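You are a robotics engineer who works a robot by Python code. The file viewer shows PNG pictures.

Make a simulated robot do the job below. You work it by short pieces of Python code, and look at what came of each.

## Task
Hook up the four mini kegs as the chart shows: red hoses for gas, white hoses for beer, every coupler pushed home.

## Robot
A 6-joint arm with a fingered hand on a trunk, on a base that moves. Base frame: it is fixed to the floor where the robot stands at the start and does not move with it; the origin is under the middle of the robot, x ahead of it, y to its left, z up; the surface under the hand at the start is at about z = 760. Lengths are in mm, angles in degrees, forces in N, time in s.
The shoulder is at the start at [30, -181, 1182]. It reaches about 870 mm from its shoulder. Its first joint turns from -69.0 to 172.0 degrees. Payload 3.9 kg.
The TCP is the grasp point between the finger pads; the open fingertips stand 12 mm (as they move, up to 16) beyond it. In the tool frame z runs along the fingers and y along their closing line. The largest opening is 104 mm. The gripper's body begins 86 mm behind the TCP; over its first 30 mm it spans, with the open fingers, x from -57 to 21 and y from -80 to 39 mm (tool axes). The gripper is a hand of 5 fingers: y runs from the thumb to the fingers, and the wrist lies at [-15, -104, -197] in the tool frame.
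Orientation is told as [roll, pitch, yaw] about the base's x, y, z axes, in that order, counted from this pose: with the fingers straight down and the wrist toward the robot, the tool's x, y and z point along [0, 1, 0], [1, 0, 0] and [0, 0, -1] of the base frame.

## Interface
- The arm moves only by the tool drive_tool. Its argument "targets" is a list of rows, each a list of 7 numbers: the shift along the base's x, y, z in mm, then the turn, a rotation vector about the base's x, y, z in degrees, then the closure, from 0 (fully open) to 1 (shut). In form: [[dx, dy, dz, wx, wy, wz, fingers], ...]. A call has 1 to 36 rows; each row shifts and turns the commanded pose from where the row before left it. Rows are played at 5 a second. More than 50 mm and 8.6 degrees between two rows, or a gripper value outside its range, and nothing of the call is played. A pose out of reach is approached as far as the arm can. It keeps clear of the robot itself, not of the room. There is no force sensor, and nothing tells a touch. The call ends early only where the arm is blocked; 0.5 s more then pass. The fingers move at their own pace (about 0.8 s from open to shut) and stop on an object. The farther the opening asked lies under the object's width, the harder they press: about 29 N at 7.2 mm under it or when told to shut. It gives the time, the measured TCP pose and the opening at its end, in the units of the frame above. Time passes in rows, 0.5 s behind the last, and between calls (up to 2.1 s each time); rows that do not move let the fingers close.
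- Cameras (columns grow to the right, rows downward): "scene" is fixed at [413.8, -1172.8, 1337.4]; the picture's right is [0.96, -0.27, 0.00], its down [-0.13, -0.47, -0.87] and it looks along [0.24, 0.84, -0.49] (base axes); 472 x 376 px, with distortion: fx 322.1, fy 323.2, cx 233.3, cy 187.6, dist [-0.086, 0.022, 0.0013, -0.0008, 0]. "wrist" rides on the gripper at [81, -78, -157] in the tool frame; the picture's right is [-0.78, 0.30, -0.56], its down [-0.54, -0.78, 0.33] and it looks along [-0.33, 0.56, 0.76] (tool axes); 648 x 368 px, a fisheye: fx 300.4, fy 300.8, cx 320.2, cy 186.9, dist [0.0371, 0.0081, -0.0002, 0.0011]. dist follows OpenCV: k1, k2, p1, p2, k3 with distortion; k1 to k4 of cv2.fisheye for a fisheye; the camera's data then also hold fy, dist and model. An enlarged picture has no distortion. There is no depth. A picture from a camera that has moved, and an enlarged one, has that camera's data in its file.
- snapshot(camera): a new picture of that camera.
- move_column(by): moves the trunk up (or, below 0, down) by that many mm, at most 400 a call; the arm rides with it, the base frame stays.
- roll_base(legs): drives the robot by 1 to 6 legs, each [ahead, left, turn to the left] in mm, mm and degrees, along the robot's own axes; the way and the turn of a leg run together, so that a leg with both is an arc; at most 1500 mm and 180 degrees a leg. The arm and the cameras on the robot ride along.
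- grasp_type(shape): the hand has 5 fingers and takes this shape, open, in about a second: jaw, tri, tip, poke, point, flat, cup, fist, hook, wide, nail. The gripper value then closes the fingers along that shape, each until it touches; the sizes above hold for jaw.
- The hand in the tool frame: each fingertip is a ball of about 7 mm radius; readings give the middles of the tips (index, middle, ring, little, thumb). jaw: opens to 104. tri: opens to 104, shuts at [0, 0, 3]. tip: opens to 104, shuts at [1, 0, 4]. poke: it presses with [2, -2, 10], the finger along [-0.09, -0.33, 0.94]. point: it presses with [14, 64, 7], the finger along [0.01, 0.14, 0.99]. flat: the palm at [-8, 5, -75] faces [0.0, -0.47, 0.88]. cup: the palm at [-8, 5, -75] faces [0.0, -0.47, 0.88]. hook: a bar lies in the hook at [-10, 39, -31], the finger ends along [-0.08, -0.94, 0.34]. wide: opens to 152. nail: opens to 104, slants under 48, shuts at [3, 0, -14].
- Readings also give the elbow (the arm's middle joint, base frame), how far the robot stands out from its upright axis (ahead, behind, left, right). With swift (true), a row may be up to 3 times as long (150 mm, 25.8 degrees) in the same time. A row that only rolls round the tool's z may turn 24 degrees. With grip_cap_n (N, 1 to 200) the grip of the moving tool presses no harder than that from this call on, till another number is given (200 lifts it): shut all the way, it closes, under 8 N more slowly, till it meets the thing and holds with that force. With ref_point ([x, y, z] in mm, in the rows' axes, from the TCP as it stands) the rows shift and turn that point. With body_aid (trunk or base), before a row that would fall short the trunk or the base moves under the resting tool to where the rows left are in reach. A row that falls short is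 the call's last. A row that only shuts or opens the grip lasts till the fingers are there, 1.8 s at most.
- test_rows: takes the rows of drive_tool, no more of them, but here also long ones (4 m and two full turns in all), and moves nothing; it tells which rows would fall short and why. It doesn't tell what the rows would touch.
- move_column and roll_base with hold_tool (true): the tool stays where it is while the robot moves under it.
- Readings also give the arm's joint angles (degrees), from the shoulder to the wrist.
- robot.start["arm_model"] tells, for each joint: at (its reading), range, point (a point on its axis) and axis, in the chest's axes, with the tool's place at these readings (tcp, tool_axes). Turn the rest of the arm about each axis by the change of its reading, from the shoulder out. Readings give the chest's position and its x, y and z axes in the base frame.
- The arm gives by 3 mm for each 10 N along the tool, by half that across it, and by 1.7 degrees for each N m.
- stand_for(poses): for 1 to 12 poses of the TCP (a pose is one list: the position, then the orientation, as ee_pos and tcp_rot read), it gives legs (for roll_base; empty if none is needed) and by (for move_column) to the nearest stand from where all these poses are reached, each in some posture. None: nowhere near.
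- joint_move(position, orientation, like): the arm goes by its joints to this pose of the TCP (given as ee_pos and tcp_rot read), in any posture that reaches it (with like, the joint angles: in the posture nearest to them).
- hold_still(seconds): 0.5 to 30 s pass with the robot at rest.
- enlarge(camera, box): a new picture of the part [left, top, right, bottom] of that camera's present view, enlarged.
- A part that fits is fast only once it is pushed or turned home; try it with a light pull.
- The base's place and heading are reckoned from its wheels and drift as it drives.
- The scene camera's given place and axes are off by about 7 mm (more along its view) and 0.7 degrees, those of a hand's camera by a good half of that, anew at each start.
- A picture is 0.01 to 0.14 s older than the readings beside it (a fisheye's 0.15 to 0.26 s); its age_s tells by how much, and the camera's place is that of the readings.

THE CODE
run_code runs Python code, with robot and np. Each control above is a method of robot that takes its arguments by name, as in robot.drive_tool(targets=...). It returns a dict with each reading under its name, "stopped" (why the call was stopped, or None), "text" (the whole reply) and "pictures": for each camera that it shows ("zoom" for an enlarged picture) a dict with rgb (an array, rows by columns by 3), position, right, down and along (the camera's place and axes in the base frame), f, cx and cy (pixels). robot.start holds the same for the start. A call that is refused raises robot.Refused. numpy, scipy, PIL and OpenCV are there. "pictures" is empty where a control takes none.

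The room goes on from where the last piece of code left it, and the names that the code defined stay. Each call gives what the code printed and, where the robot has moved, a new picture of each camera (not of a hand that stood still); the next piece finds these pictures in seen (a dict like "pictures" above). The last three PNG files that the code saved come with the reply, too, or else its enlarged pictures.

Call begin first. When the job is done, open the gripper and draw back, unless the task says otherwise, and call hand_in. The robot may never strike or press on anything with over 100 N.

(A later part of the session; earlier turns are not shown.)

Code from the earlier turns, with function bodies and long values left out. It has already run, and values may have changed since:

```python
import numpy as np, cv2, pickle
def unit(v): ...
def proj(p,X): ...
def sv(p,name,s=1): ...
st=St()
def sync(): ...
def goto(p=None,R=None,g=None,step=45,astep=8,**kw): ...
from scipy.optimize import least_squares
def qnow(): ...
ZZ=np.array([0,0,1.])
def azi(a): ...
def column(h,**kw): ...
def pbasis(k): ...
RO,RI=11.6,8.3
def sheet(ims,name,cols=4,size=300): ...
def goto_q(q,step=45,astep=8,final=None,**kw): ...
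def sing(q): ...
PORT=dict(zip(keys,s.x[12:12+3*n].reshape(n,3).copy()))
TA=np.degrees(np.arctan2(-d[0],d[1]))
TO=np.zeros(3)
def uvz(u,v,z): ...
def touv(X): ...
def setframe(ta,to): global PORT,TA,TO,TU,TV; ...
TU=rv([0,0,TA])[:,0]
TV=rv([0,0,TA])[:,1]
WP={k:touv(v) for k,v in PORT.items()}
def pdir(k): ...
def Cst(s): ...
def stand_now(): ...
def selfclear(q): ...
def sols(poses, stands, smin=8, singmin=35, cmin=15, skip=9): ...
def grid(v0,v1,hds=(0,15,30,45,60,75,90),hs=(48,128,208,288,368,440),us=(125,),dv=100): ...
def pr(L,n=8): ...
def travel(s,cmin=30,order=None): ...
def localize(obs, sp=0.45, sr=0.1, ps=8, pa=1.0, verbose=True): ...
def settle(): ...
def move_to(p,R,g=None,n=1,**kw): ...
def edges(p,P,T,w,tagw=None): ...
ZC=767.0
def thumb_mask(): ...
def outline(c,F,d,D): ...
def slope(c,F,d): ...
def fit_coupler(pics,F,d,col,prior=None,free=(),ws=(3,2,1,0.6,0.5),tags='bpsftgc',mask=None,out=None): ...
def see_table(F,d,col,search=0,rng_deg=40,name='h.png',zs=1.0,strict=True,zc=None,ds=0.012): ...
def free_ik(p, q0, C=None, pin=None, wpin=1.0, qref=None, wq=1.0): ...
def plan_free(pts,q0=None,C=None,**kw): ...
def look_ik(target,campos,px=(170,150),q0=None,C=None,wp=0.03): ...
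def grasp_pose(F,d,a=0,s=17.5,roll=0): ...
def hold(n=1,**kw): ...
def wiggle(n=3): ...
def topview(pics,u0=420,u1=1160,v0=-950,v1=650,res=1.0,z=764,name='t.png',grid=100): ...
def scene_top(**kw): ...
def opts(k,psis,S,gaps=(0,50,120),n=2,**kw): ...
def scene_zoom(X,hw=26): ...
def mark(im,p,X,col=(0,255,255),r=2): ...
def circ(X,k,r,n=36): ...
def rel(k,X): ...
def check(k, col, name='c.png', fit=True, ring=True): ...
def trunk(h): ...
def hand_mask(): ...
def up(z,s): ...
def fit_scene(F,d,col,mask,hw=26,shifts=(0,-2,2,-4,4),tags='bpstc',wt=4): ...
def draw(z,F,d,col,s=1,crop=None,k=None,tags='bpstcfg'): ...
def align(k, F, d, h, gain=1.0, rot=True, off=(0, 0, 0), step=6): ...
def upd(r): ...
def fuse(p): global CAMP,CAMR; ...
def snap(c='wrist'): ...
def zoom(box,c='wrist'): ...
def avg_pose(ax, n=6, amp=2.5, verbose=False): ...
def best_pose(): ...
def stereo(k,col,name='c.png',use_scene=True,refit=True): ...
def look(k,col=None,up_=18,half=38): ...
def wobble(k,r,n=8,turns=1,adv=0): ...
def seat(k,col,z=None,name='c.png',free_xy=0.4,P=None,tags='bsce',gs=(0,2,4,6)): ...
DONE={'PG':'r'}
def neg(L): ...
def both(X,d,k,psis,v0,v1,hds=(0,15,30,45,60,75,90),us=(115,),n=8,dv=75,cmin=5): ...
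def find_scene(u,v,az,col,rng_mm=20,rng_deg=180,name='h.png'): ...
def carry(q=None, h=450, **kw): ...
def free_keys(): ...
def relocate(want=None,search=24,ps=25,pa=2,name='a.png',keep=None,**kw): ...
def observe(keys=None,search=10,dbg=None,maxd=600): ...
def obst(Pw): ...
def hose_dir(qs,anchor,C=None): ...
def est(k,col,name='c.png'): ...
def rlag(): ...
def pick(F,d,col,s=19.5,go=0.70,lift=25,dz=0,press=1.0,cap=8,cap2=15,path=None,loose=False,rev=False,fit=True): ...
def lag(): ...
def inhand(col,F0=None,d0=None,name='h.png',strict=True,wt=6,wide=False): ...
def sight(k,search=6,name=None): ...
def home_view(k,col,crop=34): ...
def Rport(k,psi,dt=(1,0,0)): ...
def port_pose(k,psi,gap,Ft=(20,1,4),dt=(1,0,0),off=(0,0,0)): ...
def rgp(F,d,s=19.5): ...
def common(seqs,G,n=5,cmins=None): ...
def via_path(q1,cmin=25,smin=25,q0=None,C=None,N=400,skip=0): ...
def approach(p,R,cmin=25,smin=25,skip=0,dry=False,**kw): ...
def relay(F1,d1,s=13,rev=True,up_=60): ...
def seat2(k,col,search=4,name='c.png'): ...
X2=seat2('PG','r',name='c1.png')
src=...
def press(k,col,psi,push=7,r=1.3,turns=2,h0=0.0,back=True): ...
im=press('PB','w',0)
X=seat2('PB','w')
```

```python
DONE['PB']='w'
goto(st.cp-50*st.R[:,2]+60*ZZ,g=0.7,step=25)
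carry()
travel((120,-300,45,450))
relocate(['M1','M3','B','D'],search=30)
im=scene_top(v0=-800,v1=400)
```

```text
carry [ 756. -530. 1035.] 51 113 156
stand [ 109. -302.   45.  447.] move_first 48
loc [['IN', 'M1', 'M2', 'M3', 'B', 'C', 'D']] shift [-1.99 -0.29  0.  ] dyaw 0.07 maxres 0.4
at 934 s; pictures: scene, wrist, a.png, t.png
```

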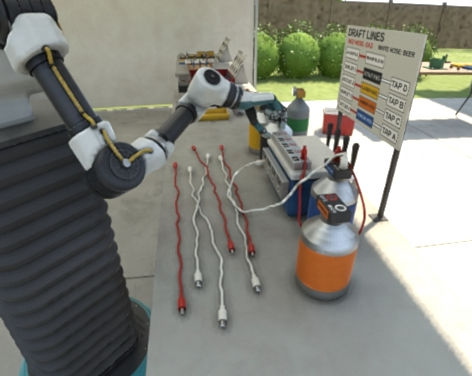

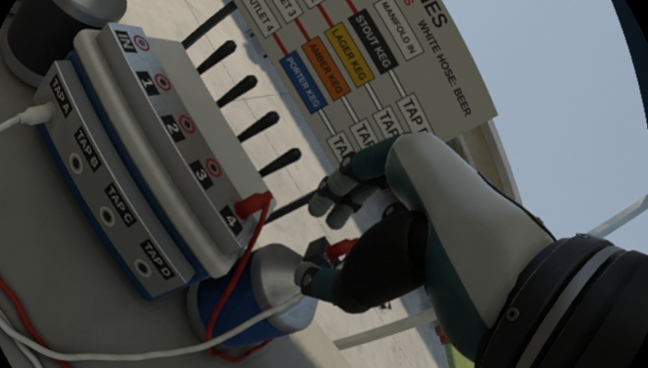

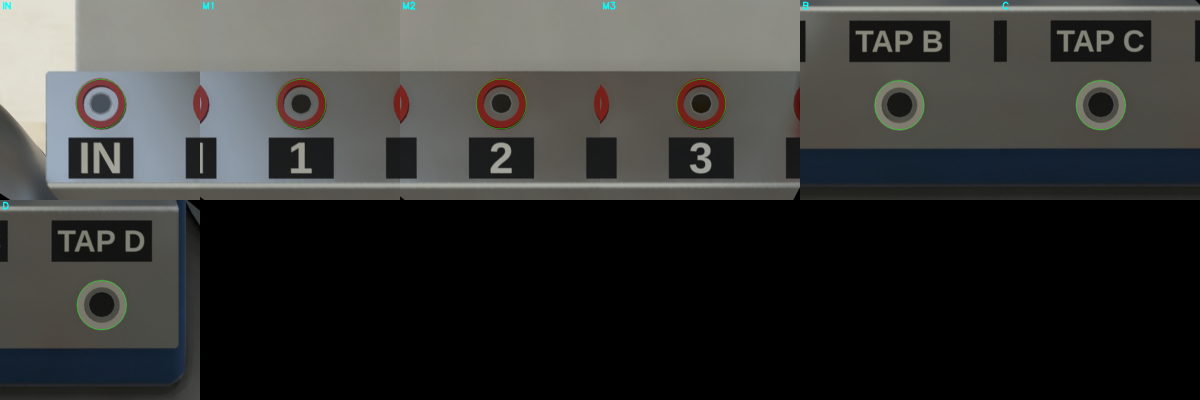

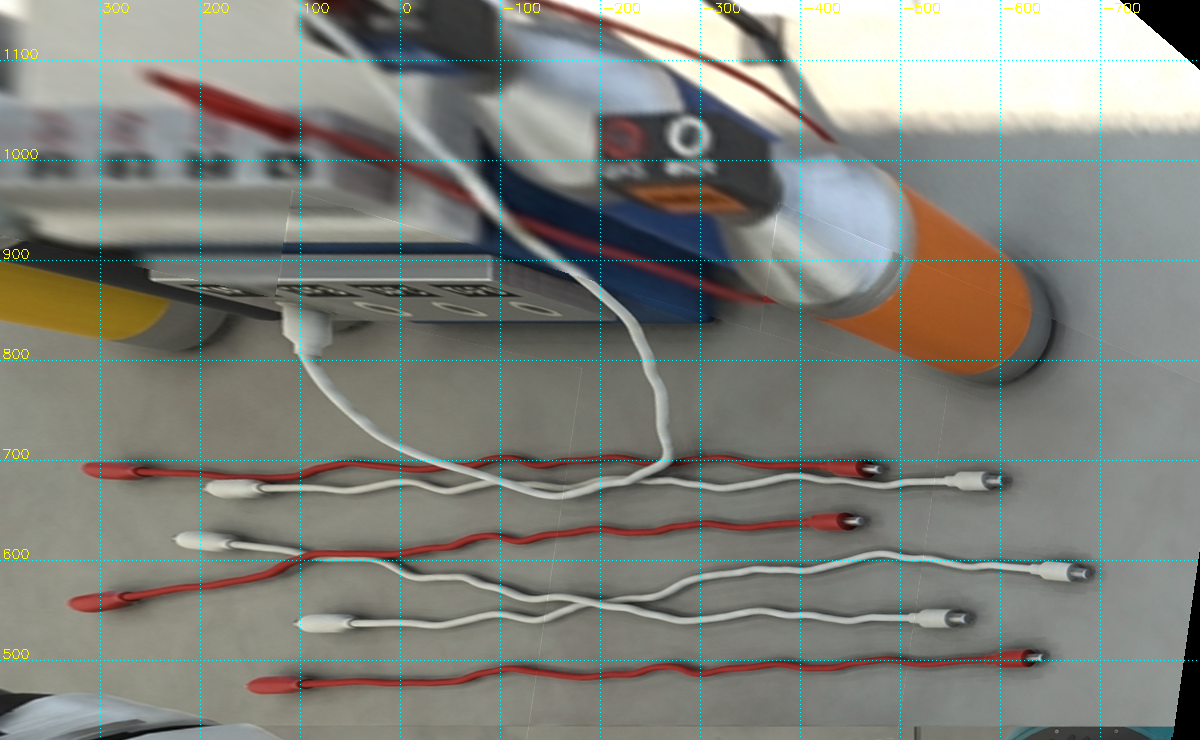

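```python
src=open('lib33.py').read().replace("O=[a*Rg[:,0]+b*Rg[:,1] for a,b in path]","O=[p[0]*Rg[:,0]+p[1]*Rg[:,1] for p in path]; GS=[p[2] if len(p)>2 else go for p in path]").replace("goto(g+O[0]+[0,0,21],Rg,step=15);","goto(g+O[0]+[0,0,21],Rg,GS[0],step=15); hold(2);").replace("for o in O[1:]+[0*O[0]]: goto(g+o+[0,0,0.8],Rg,step=4)","for o,gg in zip(O[1:]+[0*O[0]],GS[1:]+[go]): goto(g+o+[0,0,0.8],Rg,gg,step=4)")
open('lib39.py','w').write(src); exec(src)
F,d=find_scene(672,165,90,'w',rng_mm=12,rng_deg=20); Tw3=touv(F)
g,Rg=grasp_pose(F,d,s=19.5)
G=grid(-100,300,us=(115,),hds=(30,37,45,52,60),hs=(345,400,450),dv=50)
g2,_=grasp_pose(uvz(560,250,ZC),d,s=19.5)
ks,Ls=common([[(g+[0,0,100],Rg),(g,Rg),(g+50*TV,Rg)],[(g+[0,0,60],Rg),(g2+[0,0,70],Rg)],[port_pose('C',10,gp) for gp in (0,60,110)]],G,cmins=(0,0,-5))
```

```text
scene F [671.11 167.01 766.99] az 91 (87, 63, 0.075)
[19, 9, 13]
at 934 s; pictures: h.png
```

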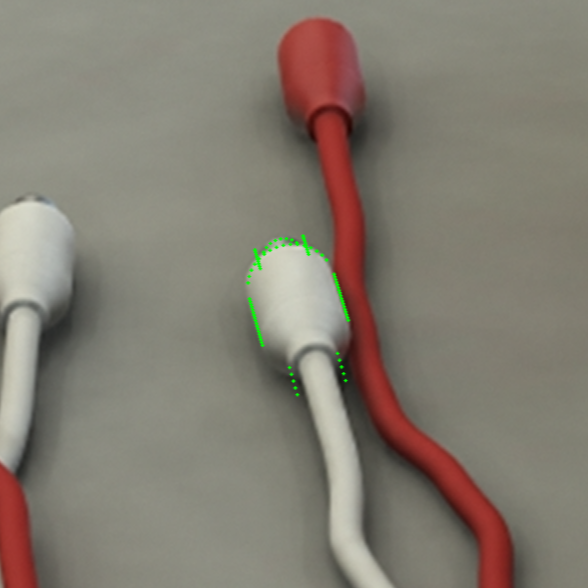

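```python
for b in Ls:
    print([(k[1],k[2],b[k][1][3],round(b[k][0])) for k in sorted(b,key=lambda k:-b[k][0])[:9]])
for dz in (60,):
  for a in (90,70,50,110):
    g2,R2=grasp_pose(uvz(570,220,ZC),azi(a),s=19.5)
    print(a,end=' '); ks,Ls2=common([[(g+[0,0,100],Rg),(g,Rg),(g+50*TV,Rg)],[(g+[0,0,40],Rg),(g2+[0,0,dz],R2)]],grid(0,450,us=(115,),hds=(15,30,45),hs=(345,400,450),dv=75),n=2)
```

```text
[(150, 60, 450, 28), (200, 52, 450, 27), (250, 45, 450, 26), (100, 60, 400, 25), (300, 37, 450, 25), (300, 30, 345, 23), (150, 52, 400, 23), (200, 45, 400, 22), (250, 37, 400, 21)]
[(300, 45, 450, 24), (250, 52, 450, 21), (200, 60, 450, 20), (300, 37, 400, 16), (300, 52, 450, 15), (250, 45, 400, 15), (150, 60, 400, 14), (200, 52, 400, 13), (250, 60, 450, 8)]
[(50, 45, 450, 22), (100, 45, 450, 20), (0, 52, 450, 18), (100, 37, 400, 17), (-50, 52, 450, 15), (0, 45, 450, 15), (50, 37, 450, 13), (150, 30, 345, 12), (0, 37, 450, 11)]
90 [9, 8]
(115, 450, 15) | 29 h345 [  2.  45. 108.  29. -69.  28.] c42 | 29 h400 [  2.  31.  91.  20. -56.  17.] c82
(115, 375, 30) | 28 h450 [-19.  44. 103.  14. -53.  50.] c42 | 30 h450 [-14.  35.  92.  10. -47.  42.] c82
70 [9, 5]
(115, 375, 30) | 28 h450 [-19.  44. 103.  14. -53.  50.] c42 | 24 h400 [-18.  43. 102.  13. -52.  49.] c82
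(115, 450, 15) | 29 h345 [  2.  45. 108.  29. -69.  28.] c42 | 23 h400 [  2.  31.  91.  20. -56.  17.] c82
50 [9, 5]
(115, 450, 30) | 21 h450 [-33.  61.  99.  19. -37.  64.] c42 | 31 h450 [-22.  46.  88.  18. -36.  46.] c82
(115, 300, 45) | 17 h450 [-43.  60. 109.   4. -50.  91.] c42 | 18 h400 [-40.  56. 108.   3. -50.  87.] c82
110 [9, 8]
(115, 450, 15) | 29 h345 [  2.  45. 108.  29. -69.  28.] c42 | 31 h450 [  4.  26.  80.  19. -49.  13.] c82
(115, 375, 30) | 28 h450 [-19.  44. 103.  14. -53.  50.] c42 | 32 h450 [-14.  35.  92.  10. -47.  42.] c82
at 934 s; pictures: none, as the robot has not moved
```

```python
for S in [(115,90,48),(115,60,50),(115,110,47)]:
    print(S)
    A=neg(sols([(g+[0,0,100],Rg),(g,Rg),(g+50*TV,Rg)],[(*S,h) for h in (345,400,450)],cmin=0)); pr(A,3)
    pr(neg(sols([port_pose('C',10,gp) for gp in (0,60,110)],[(*S,450)],cmin=-5,smin=0)),1)
S=(115,90,48,450); A=neg(sols([(g+[0,0,50],Rg)],[S],cmin=0,smin=0))
qs=plan_free([(640,180,830),(570,220,840),(560,150,900),(600,0,930)],q0=A[0][2][0],C=Cst(S))
```

```text
(115, 90, 48)
12 (115, 90, 48, 345) [  3.  19. 117.  -9. -94.  49.] [  6.   7.  97. -20. -75.  49.] 42
11 (115, 90, 48, 400) [ -0.  16. 109. -12. -84.  50.] [  5.   6.  85. -23. -65.  53.] 42
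10 (115, 90, 48, 450) [ -2.  14. 101. -14. -75.  52.] [  6.   5.  74. -26. -56.  58.] 42
(115, 60, 50)
11 (115, 60, 50, 345) [  6.  16. 114. -12. -94.  48.] [  8.   6.  94. -23. -76.  51.] 42
10 (115, 60, 50, 400) [  2.  14. 106. -14. -84.  50.] [  7.   5.  83. -25. -66.  55.] 42
9 (115, 60, 50, 450) [  1.  12.  98. -17. -75.  52.] [  8.   4.  71. -28. -57.  60.] 42
(115, 110, 47)
13 (115, 110, 47, 345) [  1.  22. 119.  -6. -93.  50.] [  4.   8.  98. -19. -75.  49.] 42
12 (115, 110, 47, 400) [ -2.  19. 110.  -9. -83.  50.] [  3.   7.  87. -21. -65.  52.] 42
11 (115, 110, 47, 450) [ -4.  16. 102. -12. -74.  52.] [  4.   6.  76. -24. -56.  57.] 42
[ -3.   8.  96. -16. -67.  54.] [640. 180. 830.] pin [-0.   1.   0.1] [ 73. 147.  41.]
[ -8.   8. 107.   4. -69.  54.] [570. 220. 840.] pin [-0.   0.9  0.4] [ 75. 152.  37.]
[-17.  12. 124.  -4. -78.  49.] [560. 150. 900.] pin [-0.1  1.   0.2] [ 77. 116.  37.]
[-24.  23. 124. -23. -89.  39.] [600.   0. 930.] pin [-0.1  0.9 -0.4] [145.  99.  53.]
at 934 s; pictures: none, as the robot has not moved
```

```python
for S in [(115,90,48,450),(115,100,45,450),(115,50,45,450),(115,75,43,450),(115,75,40,420)]:
    for gp in (0,60,110):
        L=[l for l in sols([port_pose('C',10,gp)],[S],cmin=-50,smin=-20,singmin=0) if l[2][0][4]<0]; print(S,gp,[(l[2][0].round().tolist(),round(l[3]),round(sing(l[2][0])[0]),round(selfclear(l[2])[0])) for l in L][:2])
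```

```text
(115, 90, 48, 450) 0 [([3.0, 51.0, 57.0, 30.0, -84.0, 117.0], 13, 60, 311)]
(115, 90, 48, 450) 60 [([-22.0, 61.0, 81.0, 44.0, -82.0, 135.0], 64, 61, 320)]
(115, 90, 48, 450) 110 [([-45.0, 74.0, 95.0, 53.0, -70.0, 154.0], 90, 27, 330)]
(115, 100, 45, 450) 0 [([10.0, 48.0, 52.0, 23.0, -84.0, 112.0], 13, 59, 298)]
(115, 100, 45, 450) 60 [([-14.0, 56.0, 78.0, 37.0, -85.0, 129.0], 64, 70, 307), ([-82.0, 117.0, 83.0, 92.0, -33.0, 157.0], 64, 50, 327)]
(115, 100, 45, 450) 110 [([-33.0, 65.0, 93.0, 46.0, -79.0, 144.0], 90, 50, 316)]
(115, 50, 45, 450) 0 [([14.0, 43.0, 55.0, 18.0, -88.0, 114.0], 13, 68, 275)]
(115, 50, 45, 450) 60 [([-7.0, 49.0, 79.0, 29.0, -93.0, 129.0], 64, 82, 278), ([-82.0, 123.0, 86.0, 94.0, -33.0, 162.0], 64, 54, 309)]
(115, 50, 45, 450) 110 [([-21.0, 55.0, 93.0, 36.0, -91.0, 141.0], 90, 71, 282), ([-75.0, 113.0, 98.0, 73.0, -41.0, 175.0], 90, 71, 311)]
(115, 75, 43, 450) 0 [([16.0, 43.0, 51.0, 16.0, -86.0, 111.0], 13, 63, 276)]
(115, 75, 43, 450) 60 [([-5.0, 49.0, 77.0, 28.0, -91.0, 125.0], 64, 82, 280), ([-83.0, 124.0, 84.0, 95.0, -32.0, 158.0], 64, 51, 311)]
(115, 75, 43, 450) 110 [([-20.0, 55.0, 91.0, 36.0, -90.0, 138.0], 90, 72, 285), ([-75.0, 113.0, 96.0, 73.0, -40.0, 173.0], 90, 70, 314)]
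(115, 75, 40, 420) 0 [([20.0, 42.0, 55.0, 14.0, -91.0, 109.0], 13, 70, 271)]
(115, 75, 40, 420) 60 [([-1.0, 48.0, 80.0, 26.0, -97.0, 122.0], 64, 82, 273), ([-75.0, 124.0, 87.0, 93.0, -38.0, 157.0], 64, 60, 308)]
(115, 75, 40, 420) 110 [([-16.0, 55.0, 95.0, 35.0, -96.0, 135.0], 90, 68, 281), ([-67.0, 112.0, 100.0, 73.0, -47.0, 169.0], 90, 69, 311)]
at 934 s; pictures: none, as the robot has not moved
```

```python
carry()
travel((115,70,44,450))
relocate(['SB','IN','B','C'],search=26)
F=uvz(*Tw3)+10*TV; d=azi(91); g,Rg=grasp_pose(F,d,s=19.5); st.g=0.7
trunk(400)
approach(g+[0,0,100],Rg,step=35,astep=7)
move_to(g+[0,0,40],Rg,0.7); settle()
F,d=see_table(F,d,'w',search=15,rng_deg=15,zs=0.4,strict=False); print(qnow())
```

```text
carry [ 748. -260. 1035.] 97 112 156
stand [118.  78.  44. 447.] turn_first 94
loc [['SG', 'SB', 'IN', 'M1', 'M2', 'M3', 'B', 'C', 'D']] shift [-3.37  1.8   0.  ] dyaw 0.04 maxres 2.1
table F [670.72 164.39 768.04] az 91.2 dz -0.01 (95, 92, 0.042) score 0.62
[  4.7   4.5  93.9 -21.5 -71.5  45.9]
at 951 s; pictures: scene, wrist, a.png, h.png
```

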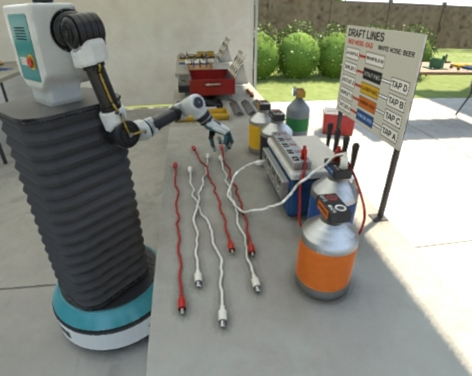

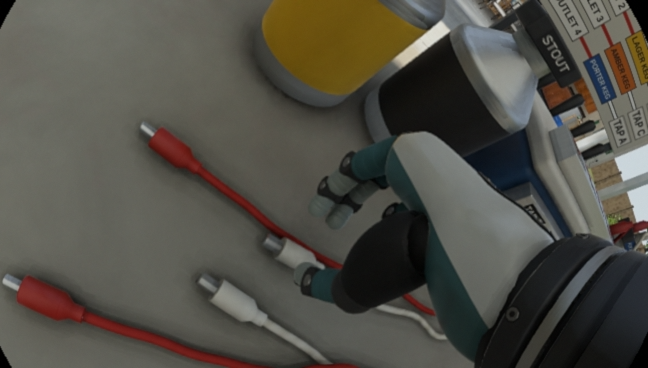

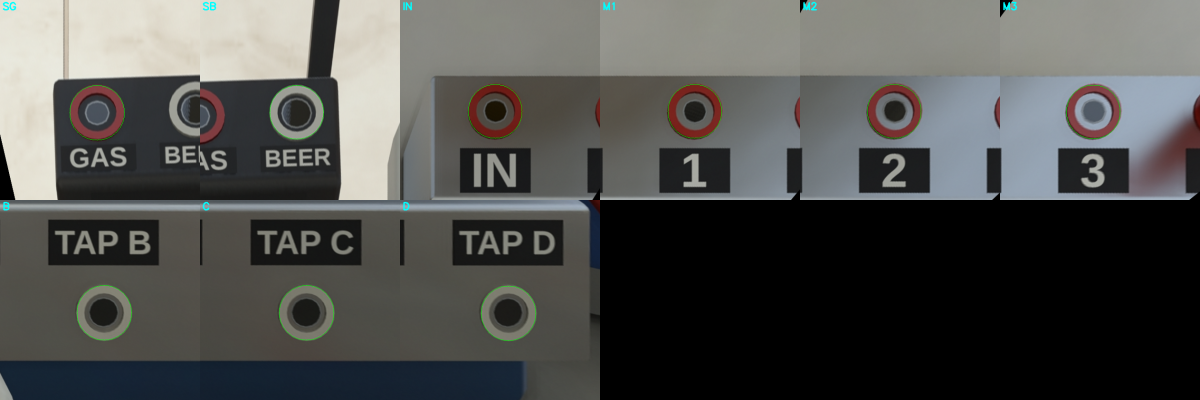

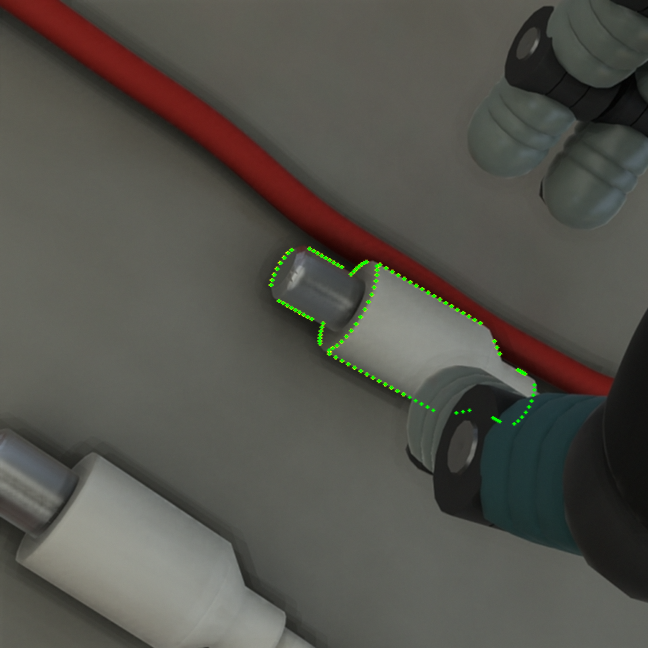

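```python
pick(F,d,'w',path=[(54,-12,0.9),(54,3,0.7),(12,2,0.7)])
im=inhand('w',(19,1,4),(1,0,0),wide=True,name='c.png')
```

```text
table F [670.72 164.43 767.94] az 91.0 dz -0.02 (108, 101, 0.022) score 0.0
beside [ 0.45  1.09 -0.77]
table F [671.23 164.24 767.24] az 91.0 dz -0.01 (108, 100, 0.009) score 0.0
down [ 0.2  -0.62  0.29]
closed 19.4 [-0.73 -0.17 -0.7 ]
inhand F [19.2   2.62  4.51] tip [32.7   2.82  4.54] tilt 0.1 yaw 0.9 (90, 82, 0.026) gap 17.4
[[8.4, 15.1, 5.2], [-8.7, 14.4, 3.8], [-24.8, -4.2, -65.3], [-37.3, -6.4, -70.9], [0.7, -11.8, 1.6]]
inhand F [19.17  2.58  4.47] tip [32.67  2.78  4.46] tilt -0.0 yaw 0.8 (87, 80, 0.025) gap 17.4
at 969 s; pictures: scene, wrist, h.png, c.png
```

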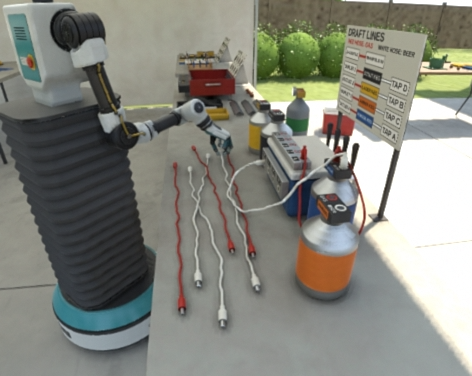

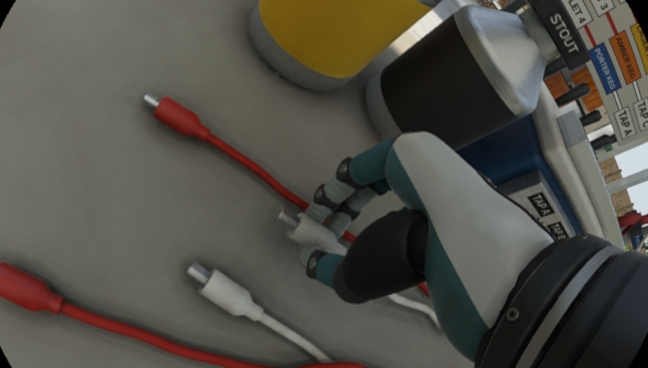

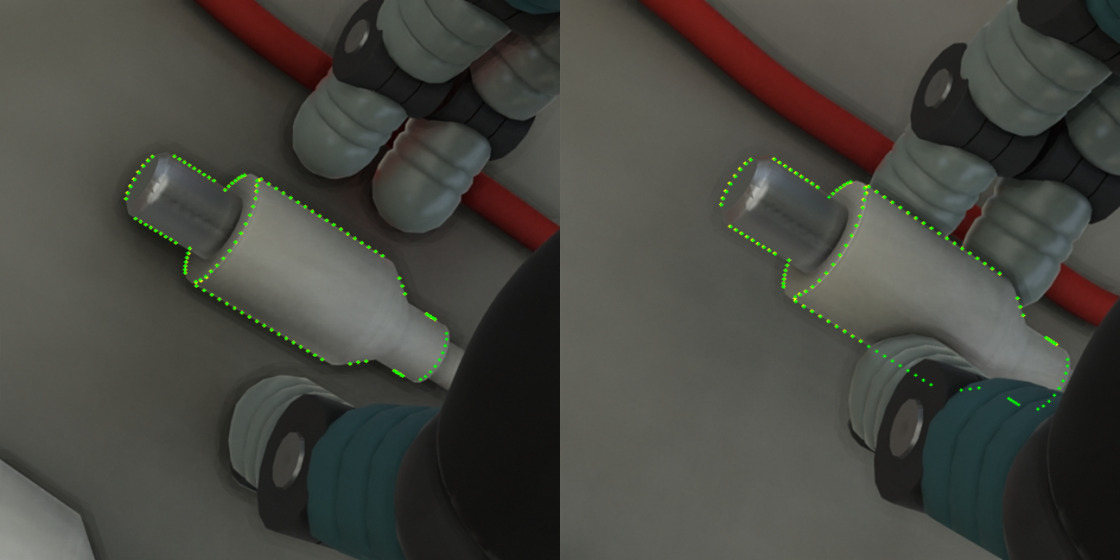

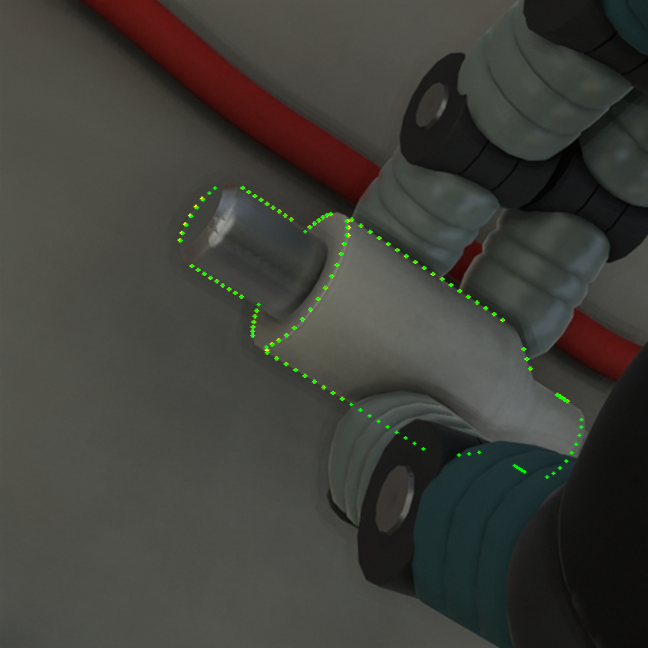

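```python
goto(st.cp+25*ZZ,step=12)
qs=plan_free([(610,180,825),(545,205,835)])
for q in qs: sync(); goto_q(q,step=15,astep=4)
settle(); print(st.r['finger_gap'])
im=scene_top(v0=-750,v1=350)
```

```text
[ -2.   8. 107.   1. -76.  47.] [610. 180. 825.] pin [-0.   1.   0.3] [ 66. 156.  31.]
[ -6.   8. 115.  16. -80.  48.] [545. 205. 835.] pin [-0.1  0.9  0.4] [ 65. 139.  36.]
16.8
at 974 s; pictures: scene, wrist, t.png
```

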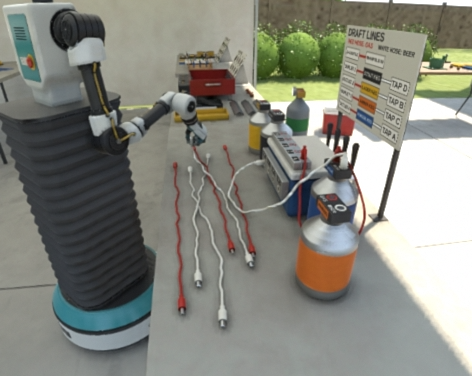

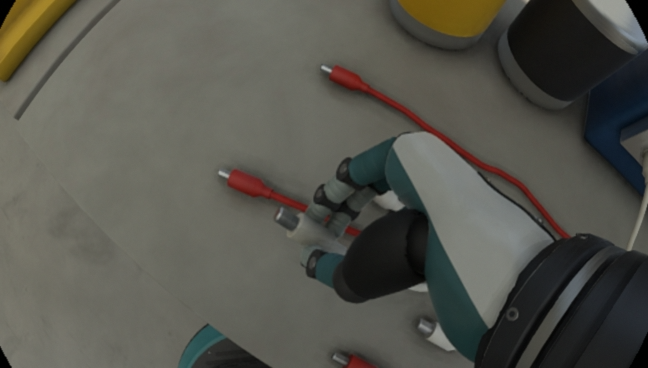

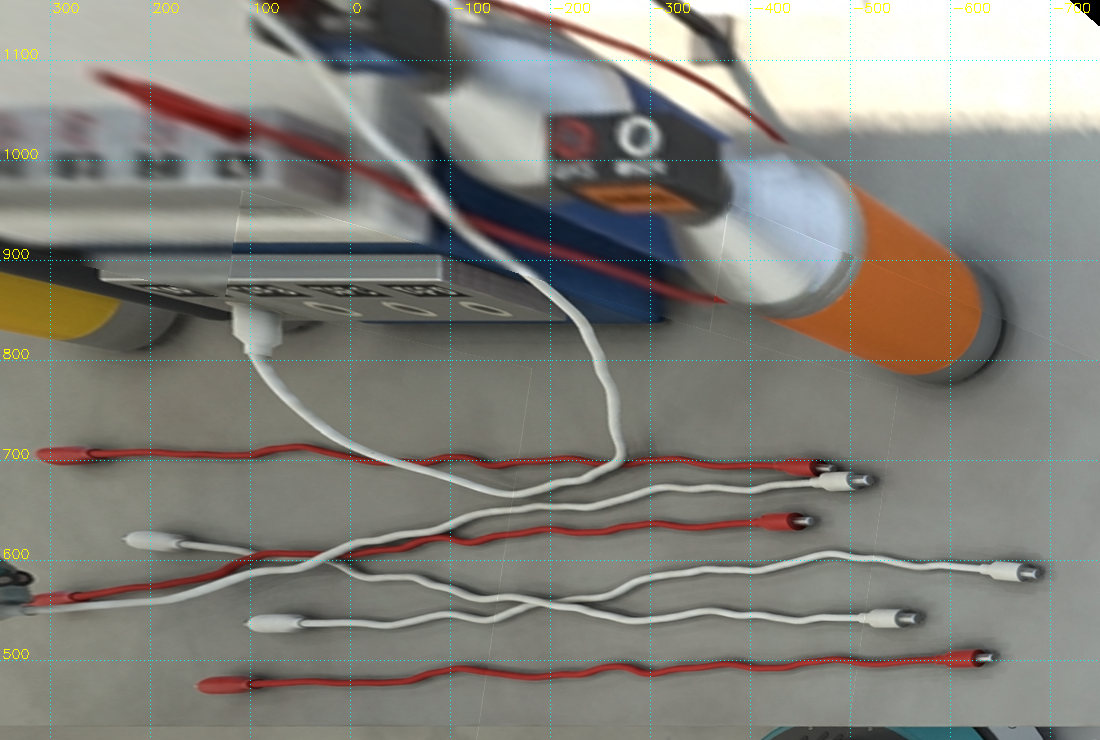

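```python
src='''
def tap_prep(k,psi,col='w'):
    settle(); o=[]
    for j in 'ABCD':
        if j not in DONE and abs(WP[j][1]-WP[k][1])<70:
            f,im=sight(j,search=8)
            if f and f['rms']<0.15 and f['n']>70 and abs(f['rad']-RO)<0.7: o.append(f)
    if o: st.obs=st.obs+[o]; localize(st.obs,ps=5,pa=.5)
    inhand(col,name=None)
    move_to(*port_pose(k,psi,52,st.Ft,st.dt),step=15); avg_pose(TU,6); settle()
    F,d=stereo(k,col,name=None); align(k,F,d,26,gain=1.0)
    F,d=stereo(k,col,name='c1.png'); align(k,F,d,4,gain=0.8); snap()
    return est(k,col)
'''
open('lib40.py','w').write(src); exec(src)
column(448)
qs=plan_free([(580,100,930)]); sync(); goto_q(qs[0],step=20,astep=4)
psi=10; p,R=port_pose('C',psi,115,st.Ft,st.dt)
approach(p+[0,0,25],R,step=18,astep=4,cmin=15); settle(); print(qnow(),st.r['finger_gap'])
```

```text
[ -7.  17. 124.   4. -95.  37.] [580. 100. 930.] pin [-0.2  1.   0. ] [114. 100.  36.]
Traceback (most recent call last):
  File "code169", line 19, in <module>
    approach(p+[0,0,25],R,step=18,astep=4,cmin=15); settle(); print(qnow(),st.r['finger_gap'])
    ~~~~~~~~^^^^^^^^^^^^^^^^^^^^^^^^^^^^^^^^^^^^^^
AssertionError: no posture
at 977 s; pictures: scene, wrist
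```

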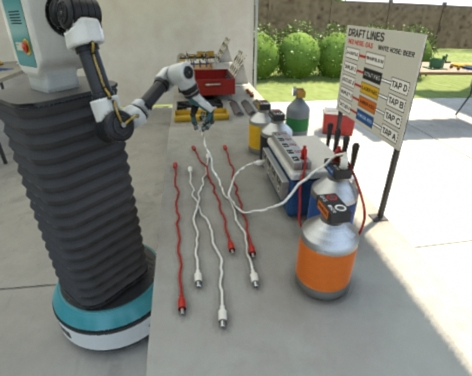

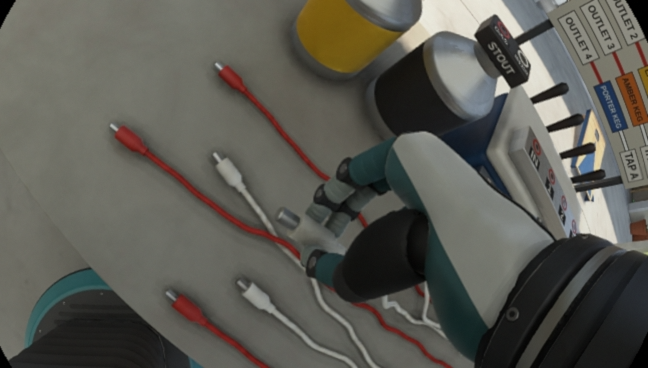

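```python
print(stand_now(),st.Ft,st.dt)
for psi in (5,10,15):
  for gp,dz in ((0,0),(60,0),(100,0),(115,0),(115,25)):
    p,R=port_pose('C',psi,gp,st.Ft,st.dt)
    L=[l for l in sols([(p+[0,0,dz],R)],[stand_now()],cmin=-50,smin=-20,singmin=0) if l[2][0][4]<0]; print(psi,gp,dz,[(l[2][0].round().tolist(),round(l[3]),round(sing(l[2][0])[0])) for l in L][:1])
```

```text
(np.float64(121.78447127657415), np.float64(77.35065052366672), np.float64(44.068101360043826), 448.0) [19.17  2.58  4.47] [ 1.    0.01 -0.  ]
5 0 0 [([13.0, 43.0, 55.0, 13.0, -89.0, 114.0], 12, 69)]
5 60 0 [([-7.0, 48.0, 78.0, 24.0, -94.0, 127.0], 59, 83)]
5 100 0 [([-18.0, 52.0, 90.0, 30.0, -94.0, 136.0], 80, 76)]
5 115 0 [([-23.0, 54.0, 94.0, 31.0, -94.0, 140.0], 91, 72)]
5 115 25 [([-28.0, 62.0, 99.0, 39.0, -93.0, 146.0], 109, 50)]
10 0 0 [([10.0, 46.0, 57.0, 21.0, -87.0, 113.0], 12, 68)]
10 60 0 [([-11.0, 52.0, 81.0, 33.0, -90.0, 129.0], 65, 77)]
10 100 0 [([-24.0, 58.0, 92.0, 39.0, -87.0, 140.0], 85, 65)]
10 115 0 [([-29.0, 61.0, 96.0, 41.0, -85.0, 144.0], 95, 58)]
10 115 25 [([-39.0, 74.0, 102.0, 51.0, -78.0, 153.0], 114, 23)]
15 0 0 [([8.0, 48.0, 59.0, 29.0, -85.0, 113.0], 12, 66)]
15 60 0 [([-15.0, 57.0, 82.0, 41.0, -84.0, 130.0], 67, 70)]
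15 100 0 [([-30.0, 65.0, 93.0, 48.0, -78.0, 142.0], 88, 52)]
15 115 0 [([-36.0, 69.0, 97.0, 50.0, -74.0, 147.0], 98, 41)]
15 115 25 []
at 977 s; pictures: none, as the robot has not moved
```

```python
psi=6; p,R=port_pose('C',psi,120,st.Ft,st.dt)
qs=approach(p+[0,0,8],R,dry=True,cmin=15); hose_dir([qnow()]+qs,(650,-400,770))
approach(p+[0,0,8],R,step=18,astep=4,cmin=15)
F,d=tap_prep('C',psi)
```

```text
[580.  99. 932.] down [-0.   0.2  1. ] anchor [-1.  -0.   0.3] 529
[591.  43. 886.] down [-0.   0.3  0.9] anchor [-0.9  0.3  0.1] 462
[609. -28. 855.] down [0.1 0.4 0.9] anchor [-0.7  0.7  0. ] 383
[ 635. -113.  844.] down [0.1 0.3 1. ] anchor [-0.4  0.9  0. ] 297
[ 668. -203.  856.] down [-0.   0.1  1. ] anchor [-0.1  0.9  0.3] 216
B ring at [ 0.    0.85 -0.9 ] across ray [-0.27  0.84 -0.08] rad 11.5 rms 0.04 90 0.47
C ring at [-0.    0.7  -1.06] across ray [-0.22  0.93 -0.41] rad 11.51 rms 0.04 90 0.51
D ring at [-0.    0.41 -1.37] across ray [-0.22  0.89 -0.72] rad 11.56 rms 0.05 90 0.53
loc [['SG', 'SB', 'IN', 'M1', 'M2', 'M3', 'B', 'C', 'D'], ['B', 'C', 'D']] shift [0.16 0.41 0.  ] dyaw -0.04 maxres 2.3
inhand F [19.22  3.27  4.63] tip [32.7   3.84  4.68] tilt 0.2 yaw 2.5 (89, 72, 0.037) gap 16.8
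inhand F [18.84  2.83  4.87] tip [32.34  2.95  4.7 ] tilt -0.7 yaw 0.5 (91, 70, 0.033) gap 16.4
scene fit (24, 15, 0.097) views 82 depth change -0.3 scene lateral -0.3
  tip [-38.79   0.94  -0.19] face [-51.98   0.54  -0.37] axis off [-0.   -0.77  1.77] Ft [18.95  2.69  4.61] dt [ 1.    0.01 -0.01]
inhand F [18.85  2.79  4.81] tip [32.34  2.87  4.56] tilt -1.1 yaw 0.3 (90, 70, 0.018) gap 16.5
scene fit (19, 14, 0.07) views 81 depth change -1.3 scene lateral -1.15
  tip [-25.69   0.45   1.1 ] face [-38.89   0.37   0.94] axis off [ 0.   -0.7   0.32] Ft [19.29  2.22  3.71] dt [ 1.    0.01 -0.02]
model tip [-4.    0.09  0.22] scene tip [-4.69 -0.11 -0.48] (24, 16, 0.086) lag [-0.35  0.06 -0.61]
at 996 s; pictures: scene, wrist, c1.png, c.png
```

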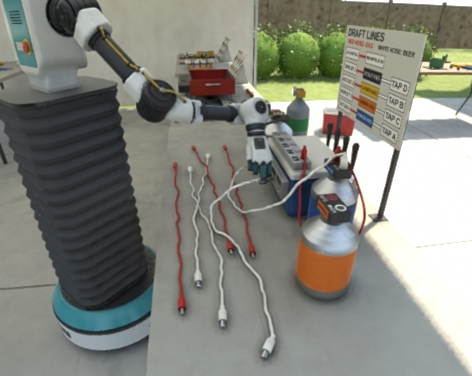

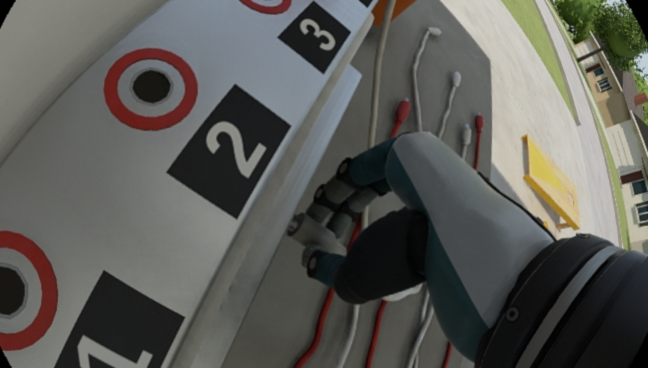

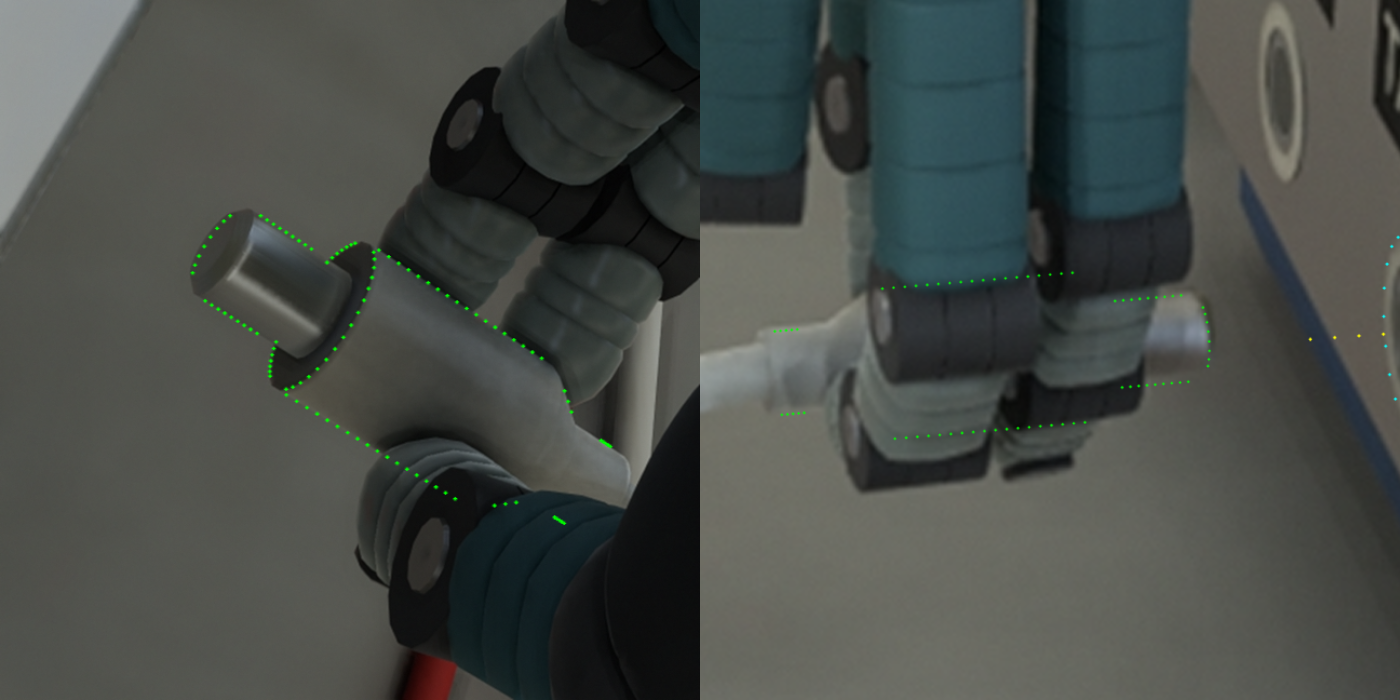

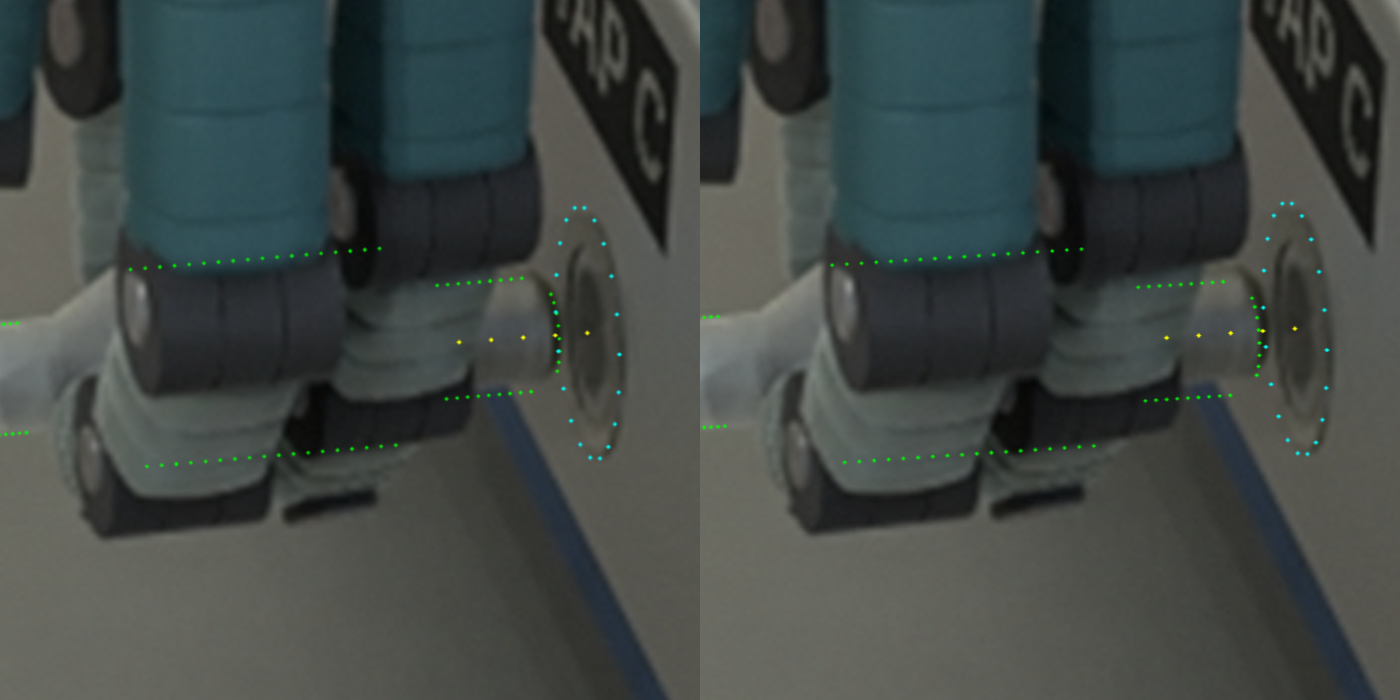

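```python
src='''
def axl(k,l): return -float(l@(np.array([TU,TV,ZZ])@pdir(k)))
def enter(k,col,first=3,n=4,stop=2.5):
    d=pdir(k); ims=[]; goto(st.cp+first*d); tot=first; Ls=[]
    for i in range(n):
        goto(st.cp+2.5*d); tot+=2.5; l=lag(); Ls.append(l); print('in',tot,l,st.r['finger_gap']); ims.append(home_view(k,col))
        if axl(k,l)>stop: break
    st.l=l; return ims
def work(k,col,n=4,r=2.0,turns=2,target=6.5,amax=2.5,cap=25):
    if cap: hold(2,grip_cap_n=cap)
    ims=[]; l=st.l
    for i in range(n):
        a=float(np.clip(target-axl(k,l),0,amax)); wobble(k,r,turns=turns,adv=a); l=lag(); print('adv',round(a,1),l,rlag(),st.r['finger_gap']); ims.append(home_view(k,col))
    st.l=l; return ims
'''
open('lib41.py','w').write(src); exec(src)
goto(st.cp-0.5*ZZ)
ims=enter('C','w')
if axl('C',st.l)<2.6 or len(ims)>2: ims=ims[-2:]+work('C','w',n=4,r=1.6,turns=1,target=6)
sheet(ims,'c.png',cols=3,size=450)
```

```text
in 5.5 [ 0.51 -0.48 -0.16] 16.6
in 8.0 [-0.42  0.12 -0.65] 15.7
in 10.5 [-1.07 -0.57 -0.71] 15.8
in 13.0 [-1.69 -0.16 -0.19] 16.2
adv 2.5 [-1.11 -0.75 -0.91] [-0.23  0.1   0.13] 14.1
adv 2.5 [-2.21 -0.79 -0.2 ] [-0.26  0.12  0.07] 14.1
adv 2.5 [-3.36 -0.89 -0.34] [-0.21  0.18  0.1 ] 14.2
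adv 2.5 [-4.92 -1.07 -0.41] [-0.13  0.33 -0.18] 13.7
at 1010 s; pictures: scene, wrist, c.png
```

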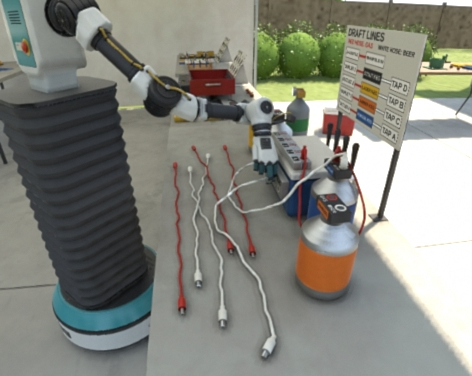

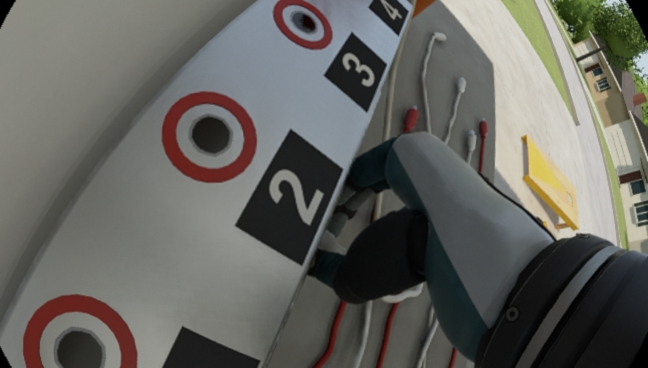

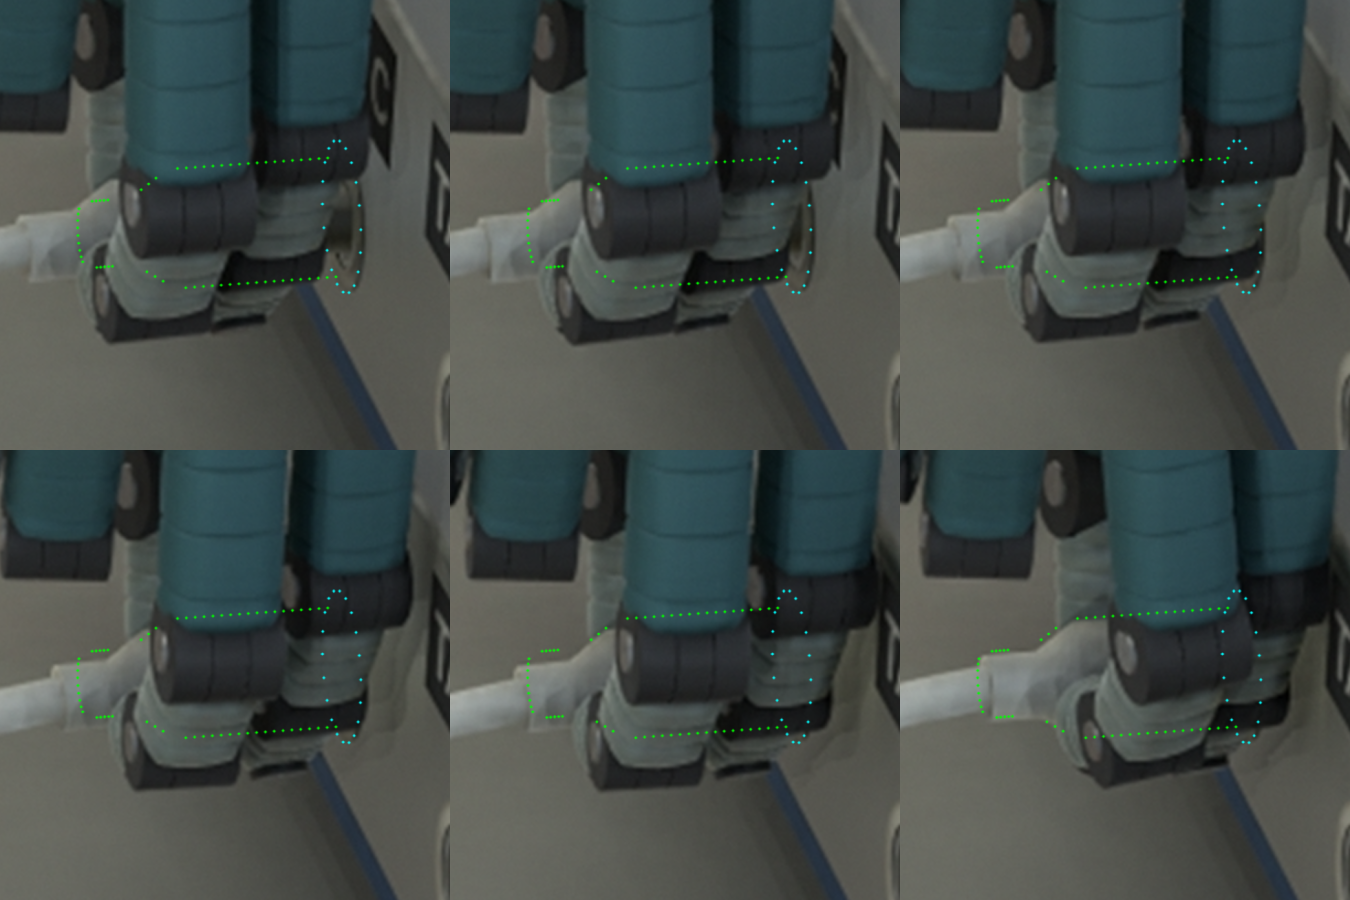

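```python
src='''
def release(k,col,g=0.66,side=0):
    d=pdir(k); l=lag(); goto(st.cp-max(0,axl(k,l))*d); goto(st.cp+side*st.R[:,1],g=g); settle()
    if len(k)==1: goto(st.cp-3*d); goto(st.cp-45*st.R[:,2]-10*d,step=10)
    else: goto(st.cp-32*st.R[:,2]-4*d,step=6); goto(st.cp-35*st.R[:,2]-40*d,step=12)
    settle()
'''
open('lib42.py','w').write(src); exec(src)
ims=work('C','w',n=1,r=2.0,turns=1,target=6,cap=None)
release('C','w'); r=seat('C','w')
```

```text
adv 1.1 [-5.9  -1.18 -0.39] [-0.2   0.25 -0.29] 13.6
C face [ 1.21 -0.21 -0.1 ] lean [ 0.   -0.29  0.09] (60, 45, 0.103)
at 1017 s; pictures: scene, wrist, c.png
```

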